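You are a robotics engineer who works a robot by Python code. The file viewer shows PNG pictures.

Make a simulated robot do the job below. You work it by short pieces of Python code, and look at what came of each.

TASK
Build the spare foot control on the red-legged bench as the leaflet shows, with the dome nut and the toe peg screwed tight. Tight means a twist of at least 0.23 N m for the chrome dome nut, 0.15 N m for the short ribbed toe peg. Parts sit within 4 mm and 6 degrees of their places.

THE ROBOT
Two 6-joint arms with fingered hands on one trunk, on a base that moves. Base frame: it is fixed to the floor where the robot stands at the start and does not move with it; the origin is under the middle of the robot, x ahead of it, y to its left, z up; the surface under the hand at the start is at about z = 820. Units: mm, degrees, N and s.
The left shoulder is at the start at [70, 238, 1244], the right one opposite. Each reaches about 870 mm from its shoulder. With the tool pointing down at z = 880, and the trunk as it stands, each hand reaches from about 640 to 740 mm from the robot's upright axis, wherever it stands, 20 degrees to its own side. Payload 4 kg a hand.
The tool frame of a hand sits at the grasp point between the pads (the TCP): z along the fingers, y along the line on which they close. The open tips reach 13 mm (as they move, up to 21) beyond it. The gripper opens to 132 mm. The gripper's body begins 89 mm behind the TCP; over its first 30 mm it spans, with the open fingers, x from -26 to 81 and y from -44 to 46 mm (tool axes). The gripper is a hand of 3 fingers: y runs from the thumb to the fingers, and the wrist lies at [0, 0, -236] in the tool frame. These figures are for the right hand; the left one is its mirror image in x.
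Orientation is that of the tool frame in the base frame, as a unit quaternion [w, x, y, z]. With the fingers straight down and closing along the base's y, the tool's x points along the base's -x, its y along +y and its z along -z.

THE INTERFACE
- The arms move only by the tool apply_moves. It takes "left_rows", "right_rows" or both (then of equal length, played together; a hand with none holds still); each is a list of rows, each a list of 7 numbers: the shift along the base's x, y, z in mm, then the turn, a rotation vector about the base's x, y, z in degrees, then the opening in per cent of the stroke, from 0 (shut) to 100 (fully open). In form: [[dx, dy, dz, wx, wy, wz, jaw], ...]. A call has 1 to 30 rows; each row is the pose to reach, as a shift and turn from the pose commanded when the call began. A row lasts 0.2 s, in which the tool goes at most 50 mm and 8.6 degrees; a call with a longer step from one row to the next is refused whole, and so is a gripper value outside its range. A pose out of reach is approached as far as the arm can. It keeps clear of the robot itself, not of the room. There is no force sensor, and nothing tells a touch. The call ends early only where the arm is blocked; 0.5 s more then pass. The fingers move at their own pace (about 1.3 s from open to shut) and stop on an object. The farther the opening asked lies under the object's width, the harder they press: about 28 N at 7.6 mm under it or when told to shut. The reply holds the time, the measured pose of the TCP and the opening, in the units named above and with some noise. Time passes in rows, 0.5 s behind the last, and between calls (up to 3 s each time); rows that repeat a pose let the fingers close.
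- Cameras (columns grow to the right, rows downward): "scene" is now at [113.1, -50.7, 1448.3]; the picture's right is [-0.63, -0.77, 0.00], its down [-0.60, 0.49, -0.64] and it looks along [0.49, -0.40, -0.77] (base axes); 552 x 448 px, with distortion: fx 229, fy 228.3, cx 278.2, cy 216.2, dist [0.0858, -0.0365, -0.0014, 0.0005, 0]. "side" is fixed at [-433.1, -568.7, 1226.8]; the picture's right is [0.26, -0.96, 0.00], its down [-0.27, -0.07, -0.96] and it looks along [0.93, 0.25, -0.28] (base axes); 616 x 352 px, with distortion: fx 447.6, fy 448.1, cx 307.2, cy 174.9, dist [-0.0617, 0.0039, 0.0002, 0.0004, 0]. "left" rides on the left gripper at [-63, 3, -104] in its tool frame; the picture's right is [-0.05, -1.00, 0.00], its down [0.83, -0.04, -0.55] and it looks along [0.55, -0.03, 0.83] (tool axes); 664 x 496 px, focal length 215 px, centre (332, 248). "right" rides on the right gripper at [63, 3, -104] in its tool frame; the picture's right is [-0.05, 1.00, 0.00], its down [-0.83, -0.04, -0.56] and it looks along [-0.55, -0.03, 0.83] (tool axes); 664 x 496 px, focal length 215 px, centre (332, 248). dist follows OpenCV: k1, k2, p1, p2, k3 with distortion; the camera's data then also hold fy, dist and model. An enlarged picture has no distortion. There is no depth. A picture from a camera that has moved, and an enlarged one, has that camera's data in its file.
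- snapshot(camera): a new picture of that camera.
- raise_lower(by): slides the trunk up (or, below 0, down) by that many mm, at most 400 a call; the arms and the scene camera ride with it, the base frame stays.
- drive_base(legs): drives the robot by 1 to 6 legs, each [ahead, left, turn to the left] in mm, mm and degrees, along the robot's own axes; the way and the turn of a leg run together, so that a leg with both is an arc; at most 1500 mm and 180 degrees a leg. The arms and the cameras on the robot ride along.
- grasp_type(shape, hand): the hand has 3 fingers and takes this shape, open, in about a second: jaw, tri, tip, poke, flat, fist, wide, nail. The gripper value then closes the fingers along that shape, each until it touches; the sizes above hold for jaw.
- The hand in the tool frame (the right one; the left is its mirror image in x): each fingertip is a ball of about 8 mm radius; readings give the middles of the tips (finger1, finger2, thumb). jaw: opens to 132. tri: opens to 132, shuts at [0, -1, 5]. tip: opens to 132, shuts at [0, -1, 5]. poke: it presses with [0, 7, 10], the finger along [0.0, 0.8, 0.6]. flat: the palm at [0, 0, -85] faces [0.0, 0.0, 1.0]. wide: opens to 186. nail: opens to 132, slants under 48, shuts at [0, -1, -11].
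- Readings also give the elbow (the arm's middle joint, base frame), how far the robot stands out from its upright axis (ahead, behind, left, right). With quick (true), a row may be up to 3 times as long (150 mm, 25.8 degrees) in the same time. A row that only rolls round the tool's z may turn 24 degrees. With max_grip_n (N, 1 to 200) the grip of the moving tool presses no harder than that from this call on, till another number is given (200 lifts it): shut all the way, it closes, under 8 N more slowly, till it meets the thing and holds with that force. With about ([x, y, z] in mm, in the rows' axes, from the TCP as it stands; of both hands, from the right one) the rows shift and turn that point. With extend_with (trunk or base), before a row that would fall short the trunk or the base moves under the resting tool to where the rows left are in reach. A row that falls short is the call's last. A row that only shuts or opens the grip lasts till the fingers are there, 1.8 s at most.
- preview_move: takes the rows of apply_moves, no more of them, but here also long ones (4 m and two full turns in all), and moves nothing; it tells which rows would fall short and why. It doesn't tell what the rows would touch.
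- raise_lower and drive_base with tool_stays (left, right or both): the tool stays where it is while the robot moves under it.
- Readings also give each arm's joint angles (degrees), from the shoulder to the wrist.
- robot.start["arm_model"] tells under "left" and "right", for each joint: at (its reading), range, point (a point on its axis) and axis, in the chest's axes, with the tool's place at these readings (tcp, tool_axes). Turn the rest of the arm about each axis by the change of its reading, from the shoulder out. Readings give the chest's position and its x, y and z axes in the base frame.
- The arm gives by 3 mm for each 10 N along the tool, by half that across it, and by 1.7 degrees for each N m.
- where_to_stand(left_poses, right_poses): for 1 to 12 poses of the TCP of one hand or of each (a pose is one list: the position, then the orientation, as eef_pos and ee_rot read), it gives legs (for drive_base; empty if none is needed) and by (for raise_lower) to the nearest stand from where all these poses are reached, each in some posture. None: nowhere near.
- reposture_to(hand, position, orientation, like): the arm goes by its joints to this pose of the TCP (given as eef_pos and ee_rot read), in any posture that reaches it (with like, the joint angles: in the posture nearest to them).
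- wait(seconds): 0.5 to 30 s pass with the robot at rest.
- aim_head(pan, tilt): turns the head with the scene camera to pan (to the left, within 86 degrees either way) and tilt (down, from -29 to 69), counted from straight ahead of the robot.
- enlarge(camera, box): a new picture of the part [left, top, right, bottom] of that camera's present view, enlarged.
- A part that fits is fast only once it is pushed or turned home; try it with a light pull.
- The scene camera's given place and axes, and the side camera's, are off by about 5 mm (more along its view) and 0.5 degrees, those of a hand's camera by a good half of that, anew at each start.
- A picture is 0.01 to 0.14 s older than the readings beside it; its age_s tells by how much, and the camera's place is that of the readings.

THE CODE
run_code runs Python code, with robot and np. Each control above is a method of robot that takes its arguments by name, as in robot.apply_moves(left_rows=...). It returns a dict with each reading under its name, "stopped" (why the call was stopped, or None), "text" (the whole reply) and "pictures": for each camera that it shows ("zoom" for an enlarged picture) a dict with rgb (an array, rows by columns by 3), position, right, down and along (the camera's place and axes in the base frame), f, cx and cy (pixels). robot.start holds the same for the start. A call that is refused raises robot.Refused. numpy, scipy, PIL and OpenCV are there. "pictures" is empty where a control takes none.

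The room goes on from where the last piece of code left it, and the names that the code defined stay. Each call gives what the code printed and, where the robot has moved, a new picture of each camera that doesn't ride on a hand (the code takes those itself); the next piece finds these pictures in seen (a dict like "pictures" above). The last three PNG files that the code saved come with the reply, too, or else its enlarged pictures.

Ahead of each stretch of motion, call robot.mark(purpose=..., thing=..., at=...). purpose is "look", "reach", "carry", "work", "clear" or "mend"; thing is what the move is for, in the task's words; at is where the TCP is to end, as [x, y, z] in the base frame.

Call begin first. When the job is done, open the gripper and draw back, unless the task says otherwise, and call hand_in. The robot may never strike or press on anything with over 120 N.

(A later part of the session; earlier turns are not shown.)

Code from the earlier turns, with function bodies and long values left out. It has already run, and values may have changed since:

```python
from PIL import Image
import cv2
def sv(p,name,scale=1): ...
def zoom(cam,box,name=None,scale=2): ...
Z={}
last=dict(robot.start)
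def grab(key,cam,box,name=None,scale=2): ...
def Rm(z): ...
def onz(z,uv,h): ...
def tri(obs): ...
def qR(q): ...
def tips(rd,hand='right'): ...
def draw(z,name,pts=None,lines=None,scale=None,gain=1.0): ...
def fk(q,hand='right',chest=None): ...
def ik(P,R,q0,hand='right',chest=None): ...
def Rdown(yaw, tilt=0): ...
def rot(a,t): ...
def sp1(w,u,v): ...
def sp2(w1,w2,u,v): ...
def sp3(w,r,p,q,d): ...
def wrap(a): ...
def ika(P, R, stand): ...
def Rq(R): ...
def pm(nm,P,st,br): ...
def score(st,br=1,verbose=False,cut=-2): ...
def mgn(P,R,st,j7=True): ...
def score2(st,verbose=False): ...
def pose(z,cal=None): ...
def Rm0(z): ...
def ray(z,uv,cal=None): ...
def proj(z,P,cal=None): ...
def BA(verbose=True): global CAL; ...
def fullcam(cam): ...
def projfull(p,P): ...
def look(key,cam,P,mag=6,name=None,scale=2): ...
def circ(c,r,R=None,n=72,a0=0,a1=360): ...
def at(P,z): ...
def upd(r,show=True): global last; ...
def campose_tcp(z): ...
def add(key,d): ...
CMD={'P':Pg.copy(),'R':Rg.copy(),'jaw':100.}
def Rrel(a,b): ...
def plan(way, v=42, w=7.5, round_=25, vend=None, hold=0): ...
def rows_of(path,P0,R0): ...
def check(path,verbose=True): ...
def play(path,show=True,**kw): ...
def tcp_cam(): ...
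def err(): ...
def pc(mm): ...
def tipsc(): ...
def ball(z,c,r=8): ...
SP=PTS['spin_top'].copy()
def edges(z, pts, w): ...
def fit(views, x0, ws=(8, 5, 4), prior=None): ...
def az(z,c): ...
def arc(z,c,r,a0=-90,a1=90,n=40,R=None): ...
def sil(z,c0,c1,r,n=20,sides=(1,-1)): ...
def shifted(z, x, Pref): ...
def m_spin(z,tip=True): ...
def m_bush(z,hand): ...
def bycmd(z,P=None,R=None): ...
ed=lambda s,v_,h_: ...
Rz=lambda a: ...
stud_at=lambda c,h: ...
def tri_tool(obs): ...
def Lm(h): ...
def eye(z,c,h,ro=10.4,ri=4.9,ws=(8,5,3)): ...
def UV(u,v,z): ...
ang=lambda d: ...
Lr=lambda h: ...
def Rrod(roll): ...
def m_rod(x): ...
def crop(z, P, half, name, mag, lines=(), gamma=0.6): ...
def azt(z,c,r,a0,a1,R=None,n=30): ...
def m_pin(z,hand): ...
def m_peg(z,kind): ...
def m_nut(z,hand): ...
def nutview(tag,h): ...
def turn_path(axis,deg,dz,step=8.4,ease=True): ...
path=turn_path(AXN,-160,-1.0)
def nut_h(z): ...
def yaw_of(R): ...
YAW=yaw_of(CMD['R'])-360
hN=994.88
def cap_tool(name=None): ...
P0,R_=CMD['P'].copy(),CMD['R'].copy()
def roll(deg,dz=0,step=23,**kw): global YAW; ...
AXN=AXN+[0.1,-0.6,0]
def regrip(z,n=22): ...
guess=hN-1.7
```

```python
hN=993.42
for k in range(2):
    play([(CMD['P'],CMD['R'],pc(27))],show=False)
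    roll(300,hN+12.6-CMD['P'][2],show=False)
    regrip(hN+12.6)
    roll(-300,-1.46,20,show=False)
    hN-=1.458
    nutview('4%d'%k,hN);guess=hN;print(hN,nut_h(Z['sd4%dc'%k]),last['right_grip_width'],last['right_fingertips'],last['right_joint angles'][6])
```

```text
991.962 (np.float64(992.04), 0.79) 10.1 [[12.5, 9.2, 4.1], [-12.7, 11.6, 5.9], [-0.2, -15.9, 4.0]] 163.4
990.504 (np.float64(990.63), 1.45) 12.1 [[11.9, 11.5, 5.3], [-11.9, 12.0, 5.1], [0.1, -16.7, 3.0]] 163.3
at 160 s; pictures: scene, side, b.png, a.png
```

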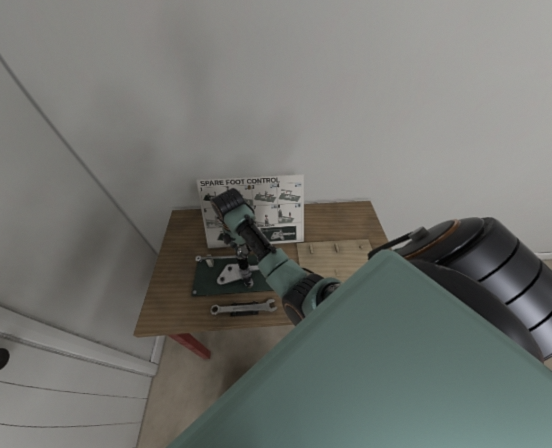

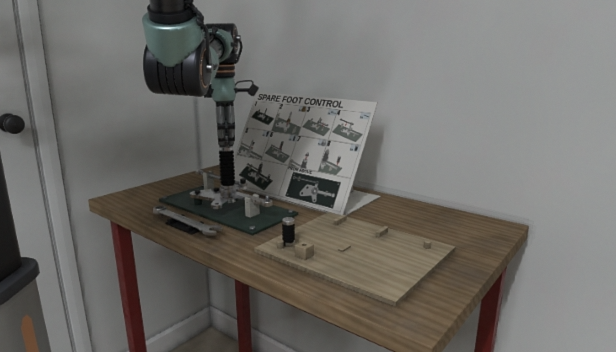

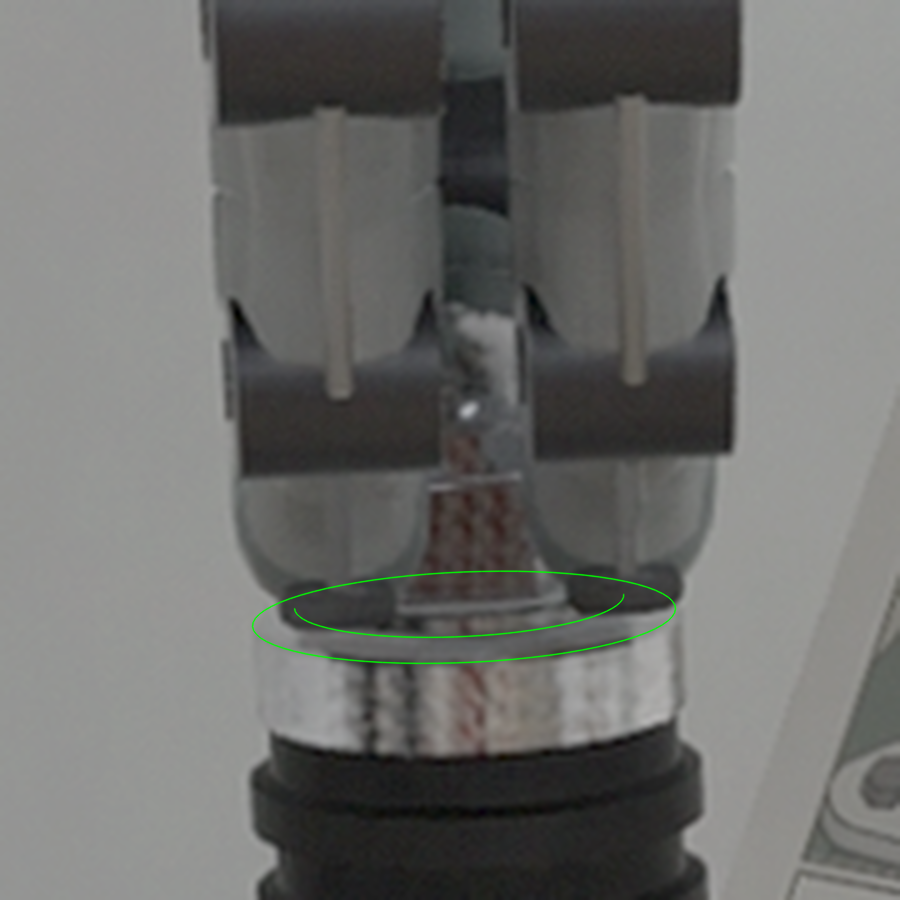

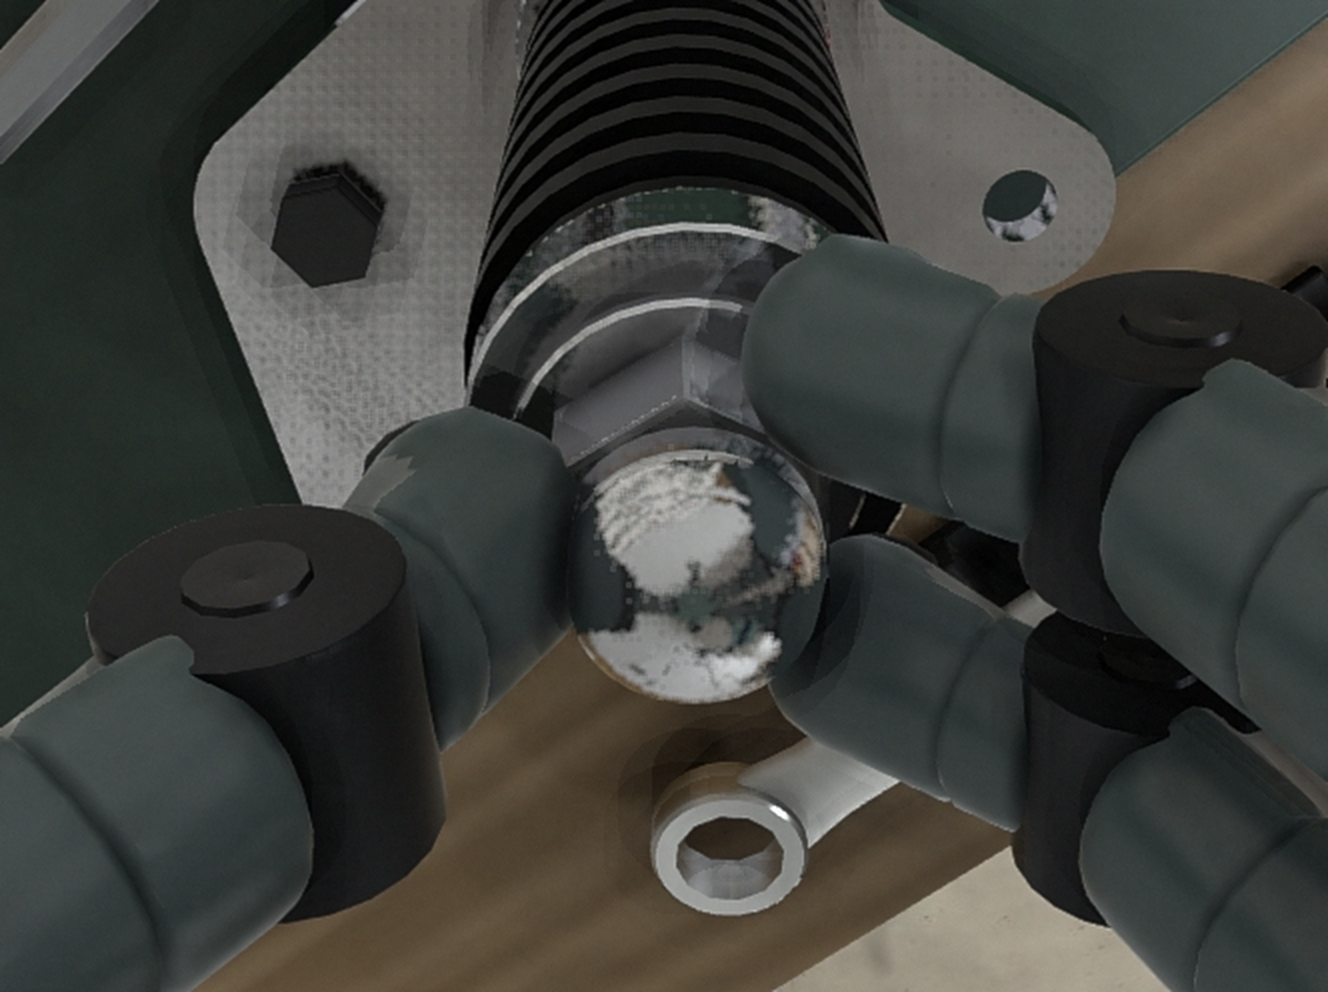

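```python
import inspect
nutview('60',hN)
print({k:v for k,v in last.items() if k.startswith('right')})
r=robot.snapshot(camera='right'); z=dict(r['pictures']['right']); Image.fromarray(cv2.resize(np.asarray(z['rgb']),None,fx=2,fy=2,interpolation=cv2.INTER_LANCZOS4)).save('c.png')
print(r['text'])
```

```text
{'right_eef_pos': [543.9, -98.2, 1003.4], 'right_ee_rot': [0.003, 0.861, -0.509, -0.002], 'right_grip_width': 12.1, 'right_shape': 'jaw', 'right_fingertips': [[11.9, 11.5, 5.3], [-11.9, 12.0, 5.1], [0.1, -16.7, 3.0]], 'right_joint angles': [18.1, -4.6, 0.0, 85.9, -4.5, -104.3, 163.3], 'right_elbow': [236.9, -169.6, 1194.7], "right joints allow a turn about the tool's z of": [0.0, -330.0]}
taken
at 160 s; pictures: b.png, a.png, c.png
```

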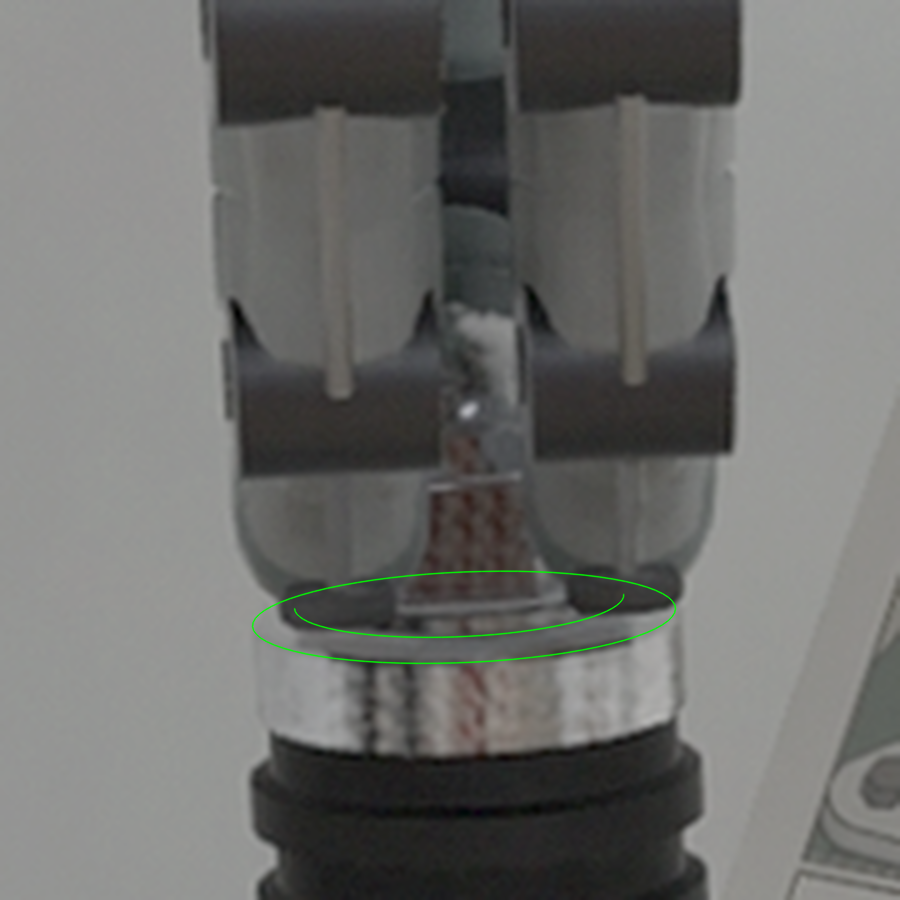

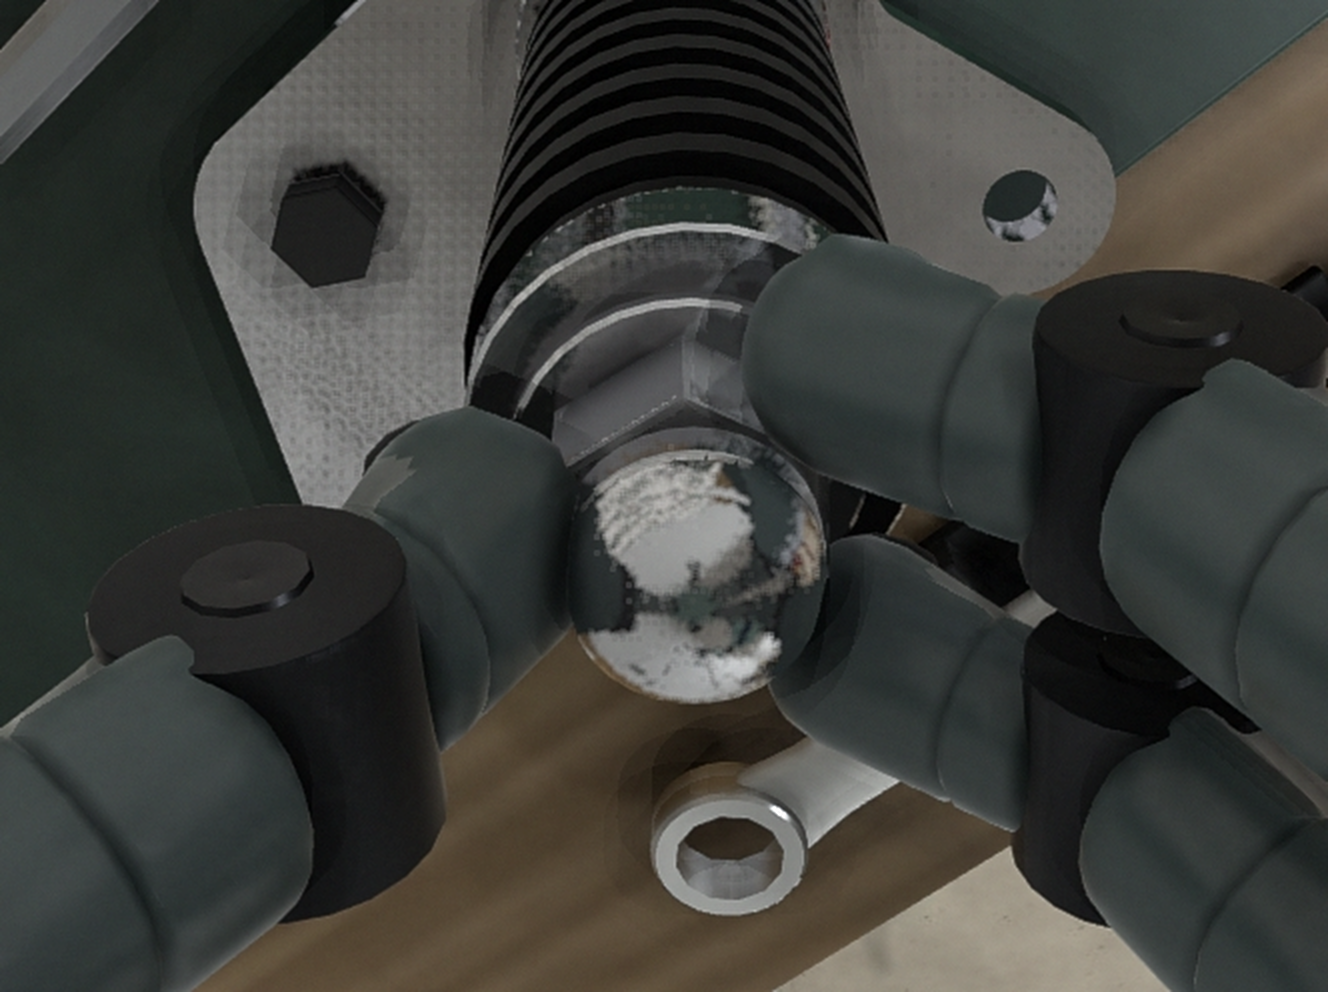

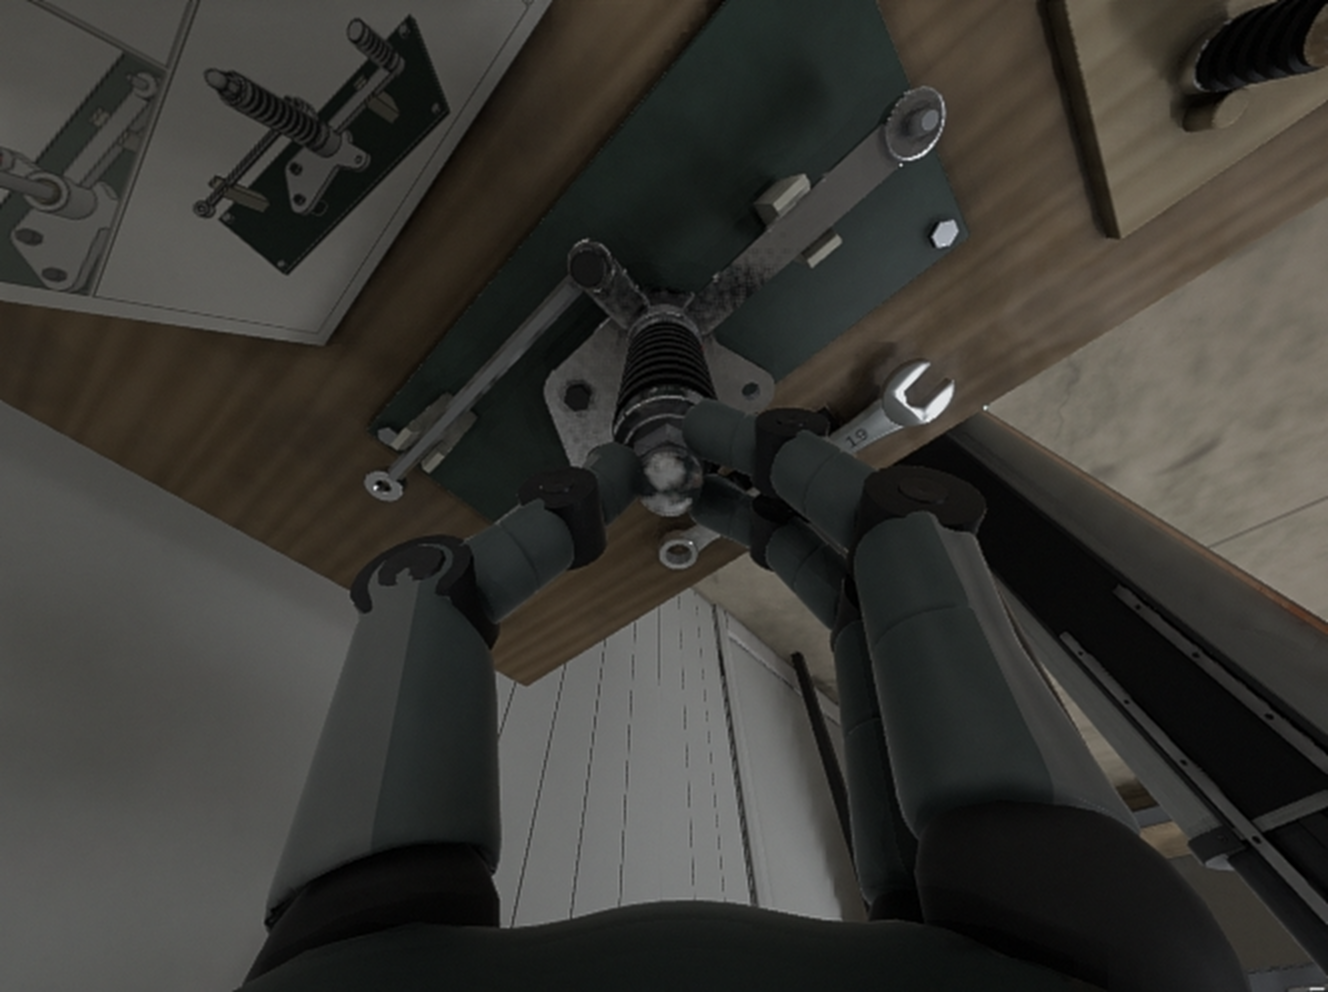

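```python
robot.mark(purpose='work',thing='dome nut',at=[float(AXN[0]),float(AXN[1]),float(hN+12.2)])
play([(CMD['P'],CMD['R'],pc(27))],show=False)
roll(300,hN+13.2-CMD['P'][2],show=False)
regrip(hN+13.2,200)
nutview('61',hN); import shutil; shutil.copy('a.png','c.png')
print(last['right_fingertips'],last['right_grip_width'])
r=roll(-220,-1.75*220/360,20)
nutview('62',hN-1.07)
print(last['right_fingertips'],last['right_grip_width'],last['right_joint angles'],YAW)
```

```text
[[12.4, 9.5, 4.3], [-11.7, 10.3, 4.3], [0.0, -14.4, 2.7]] 11.7
t 169.5 stopped None pos [543.4, -96.3, 1003.1] rot [0.001, 0.986, 0.165, 0.0] w 11.7
  tips [[12.4, 9.5, 4.3], [-11.7, 10.3, 4.3], [0.0, -14.4, 2.7]] q [17.8, -4.8, 0.0, 86.3, -4.8, -104.0, 83.3] chest [3.2, 0.8, 1488.4]
[[12.4, 9.5, 4.3], [-11.7, 10.3, 4.3], [0.0, -14.4, 2.7]] 11.7 [17.8, -4.8, 0.0, 86.3, -4.8, -104.0, 83.3] -161.01398972852564
at 169 s; pictures: scene, side, c.png, b.png, a.png
```

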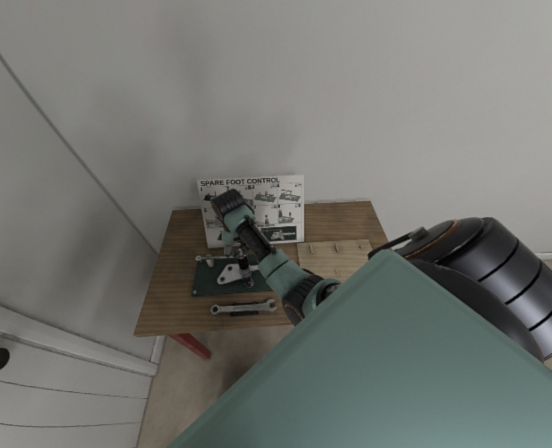

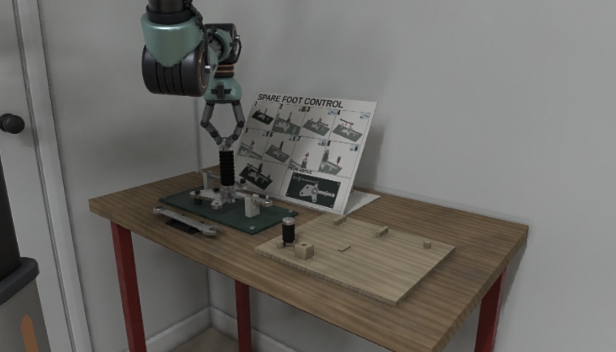

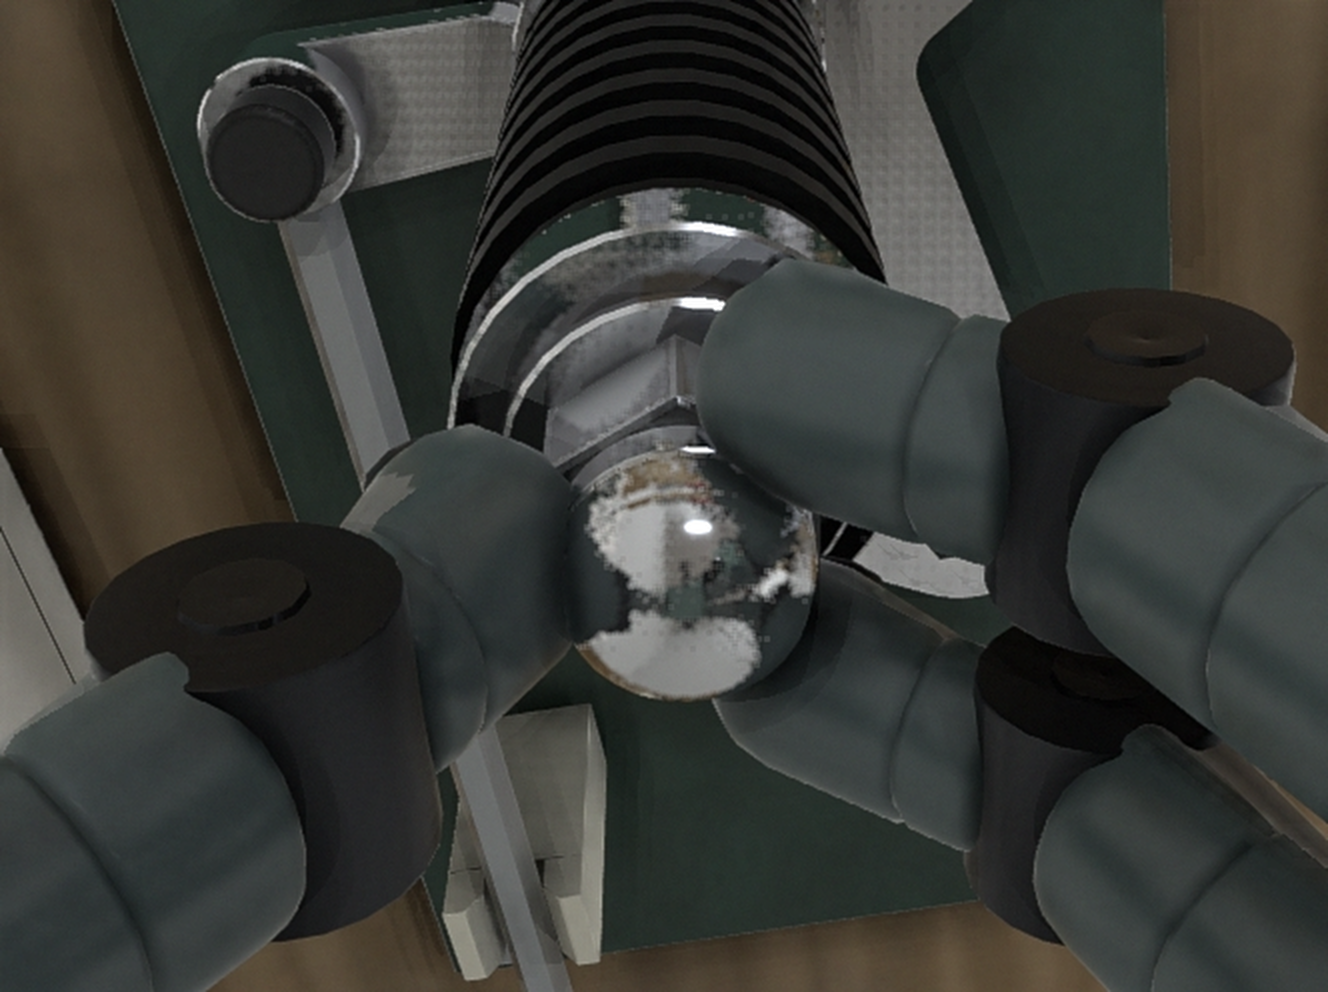

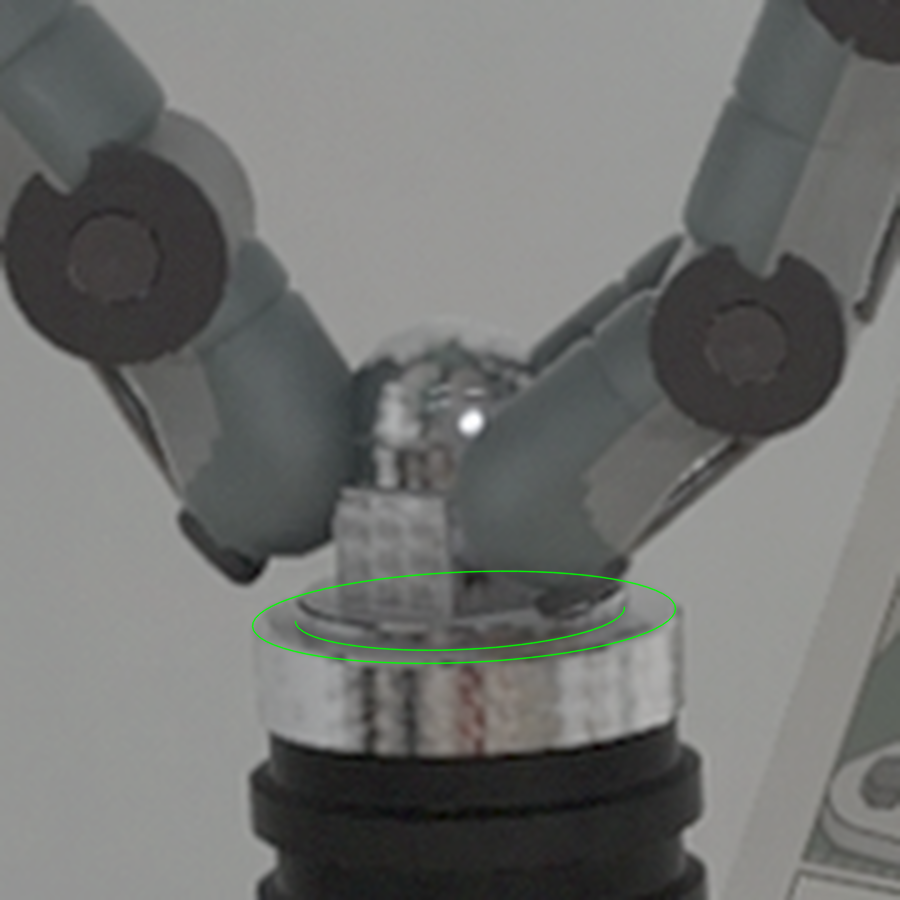

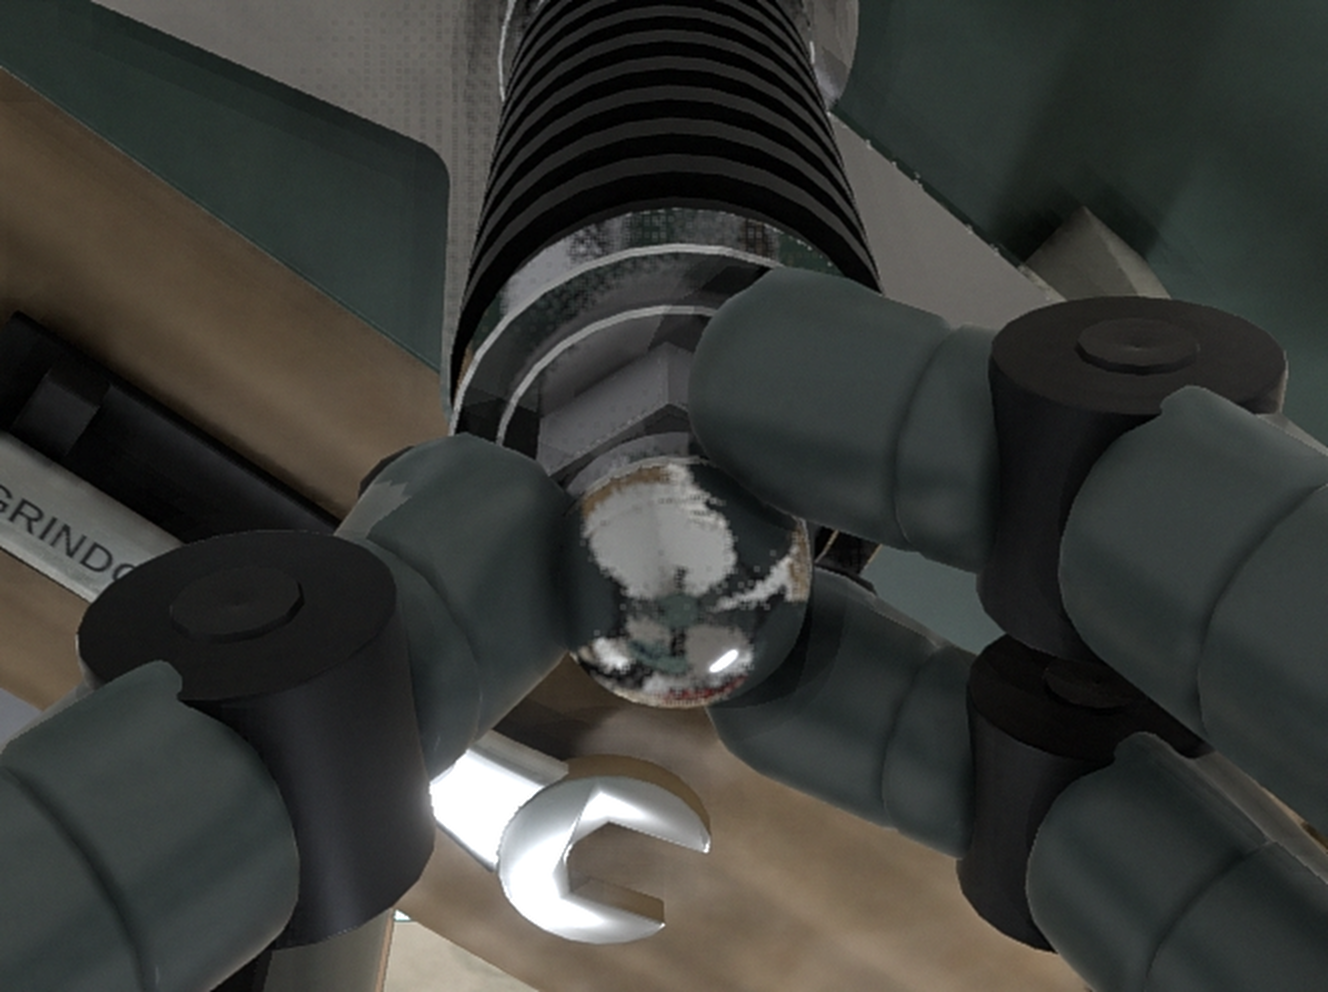

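```python
shutil.copy('a.png','c.png')
r=roll(-80,-1.75*80/360,14)
nutview('63',hN-1.46)
print(last['right_fingertips'],last['right_grip_width'],last['right_joint angles'],YAW)
```

```text
t 171.3 stopped None pos [546.7, -99.8, 1006.4] rot [-0.001, 0.861, -0.509, 0.0] w 10.1
  tips [[12.6, 0.1, 1.1], [-12.5, 12.5, 4.5], [-0.2, -13.1, 2.0]] q [18.1, -4.3, 0.0, 86.3, -4.2, -104.2, 163.3] chest [4.1, 1.1, 1488.7]
[[12.6, 0.1, 1.1], [-12.5, 12.5, 4.5], [-0.2, -13.1, 2.0]] 10.1 [18.1, -4.3, 0.0, 86.3, -4.2, -104.2, 163.3] -241.01398972852564
at 171 s; pictures: scene, side, c.png, b.png, a.png
```

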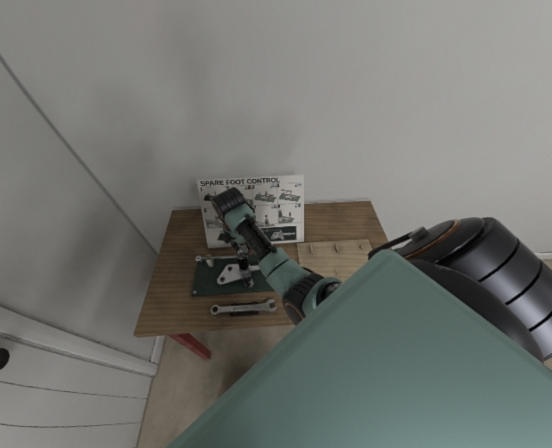

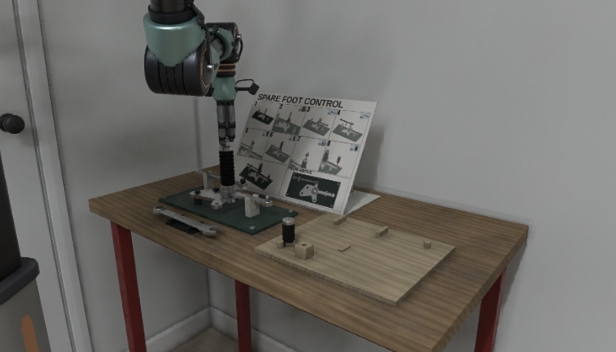

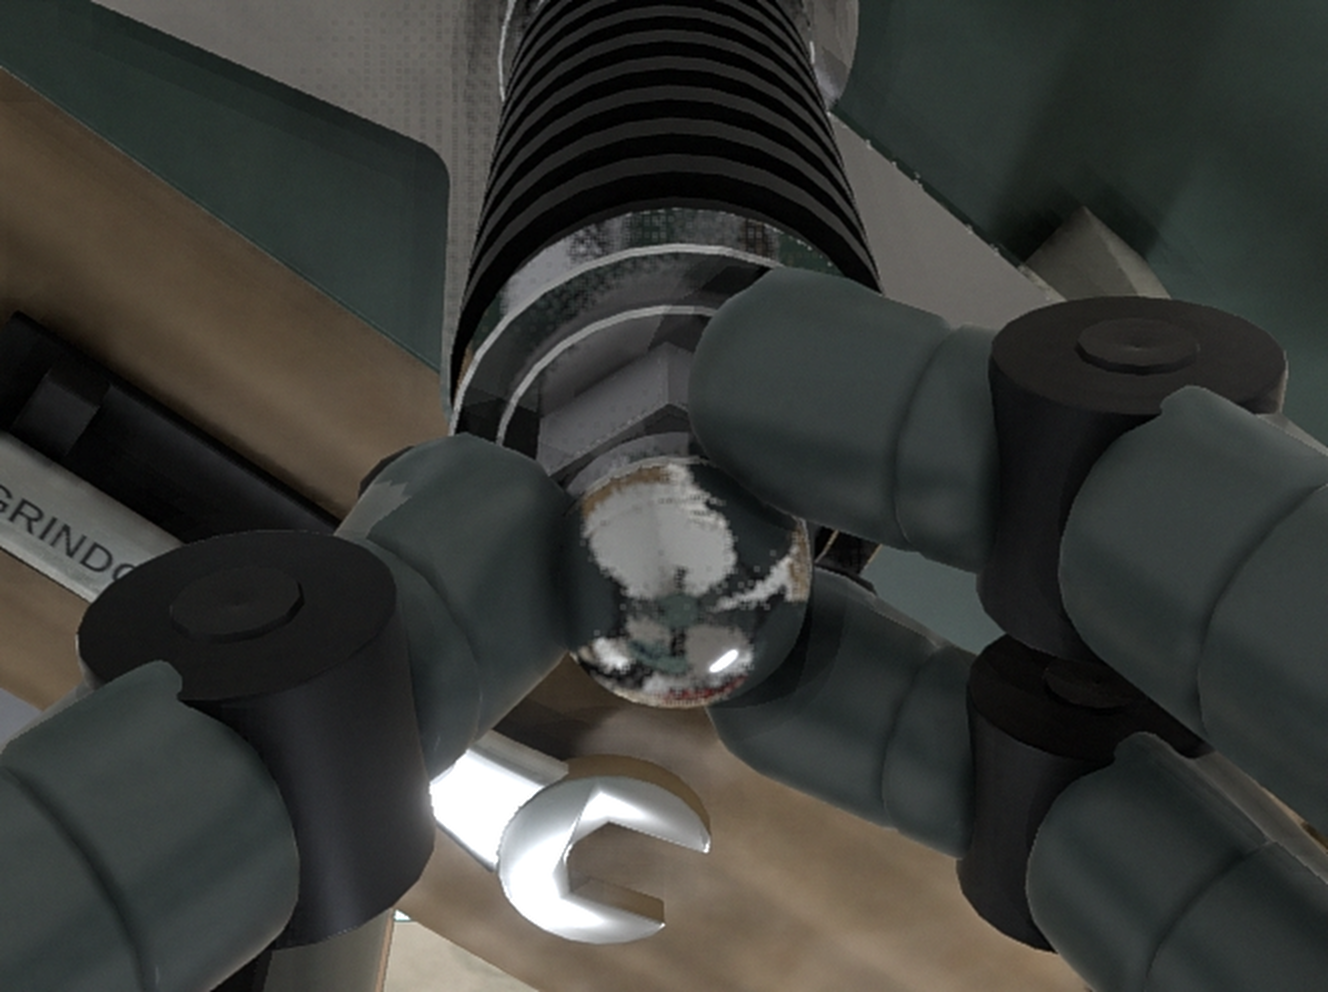

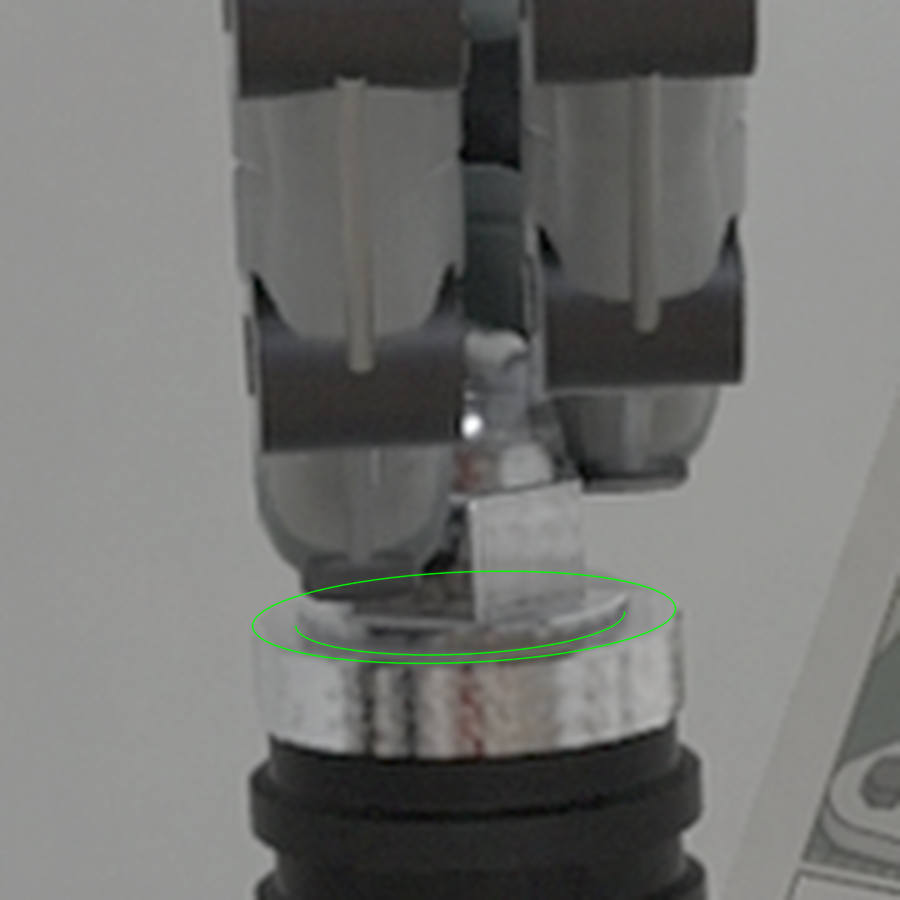

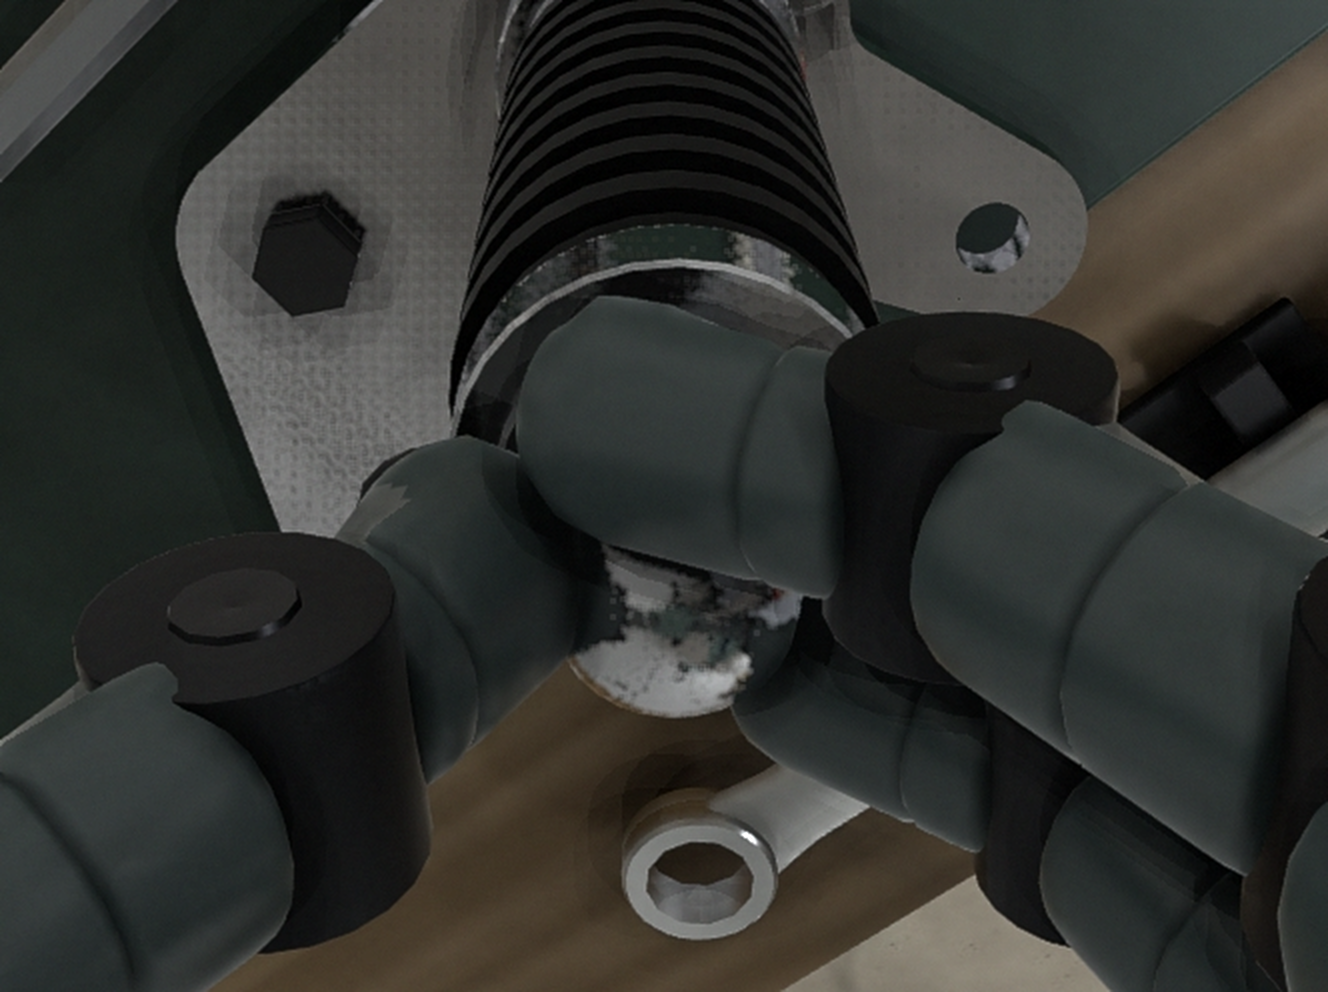

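```python
Z['full60']=dict(z)
def tiles(tag):
    out=[]
    for k,b in enumerate([[0,0,221,165],[443,0,664,165],[0,165,221,330],[443,165,664,330],[221,290,442,455],[221,0,442,165]]):
        out.append(bycmd(grab(f't{tag}_{k}','right',b)))
    return out
TL=tiles('63')
Z['full63']=dict(robot.snapshot(camera='right')['pictures']['right'])
play([(CMD['P'],CMD['R'],pc(30))])
TU=tiles('64')
nutview('64',hN-1.3)
def montage(T,name):
    ims=[np.clip(np.asarray(t['rgb']).astype(float)*1.5,0,255).astype(np.uint8) for t in T]
    Image.fromarray(np.vstack([np.hstack([ims[0],ims[5],ims[1]]),np.hstack([ims[2],ims[4],ims[3]])])).save(name)
montage(TU,'c.png')
print(TU[0]['f'],TU[0]['cx'],TU[0]['cy'],TU[0]['rgb'].shape)
```

```text
t 172.8 stopped None pos [544.1, -97.8, 1003.0] rot [0.0, 0.862, -0.507, 0.0] w 31.0
  tips [[11.7, 24.3, 5.2], [-12.2, 23.2, 5.9], [0.3, -24.2, 3.8]] q [17.8, -4.6, 0.0, 86.2, -4.6, -104.0, 163.1] chest [3.0, 0.7, 1486.7]
647.0 997.5 745.1 (496, 664, 3)
at 173 s; pictures: scene, side, b.png, a.png, c.png
```

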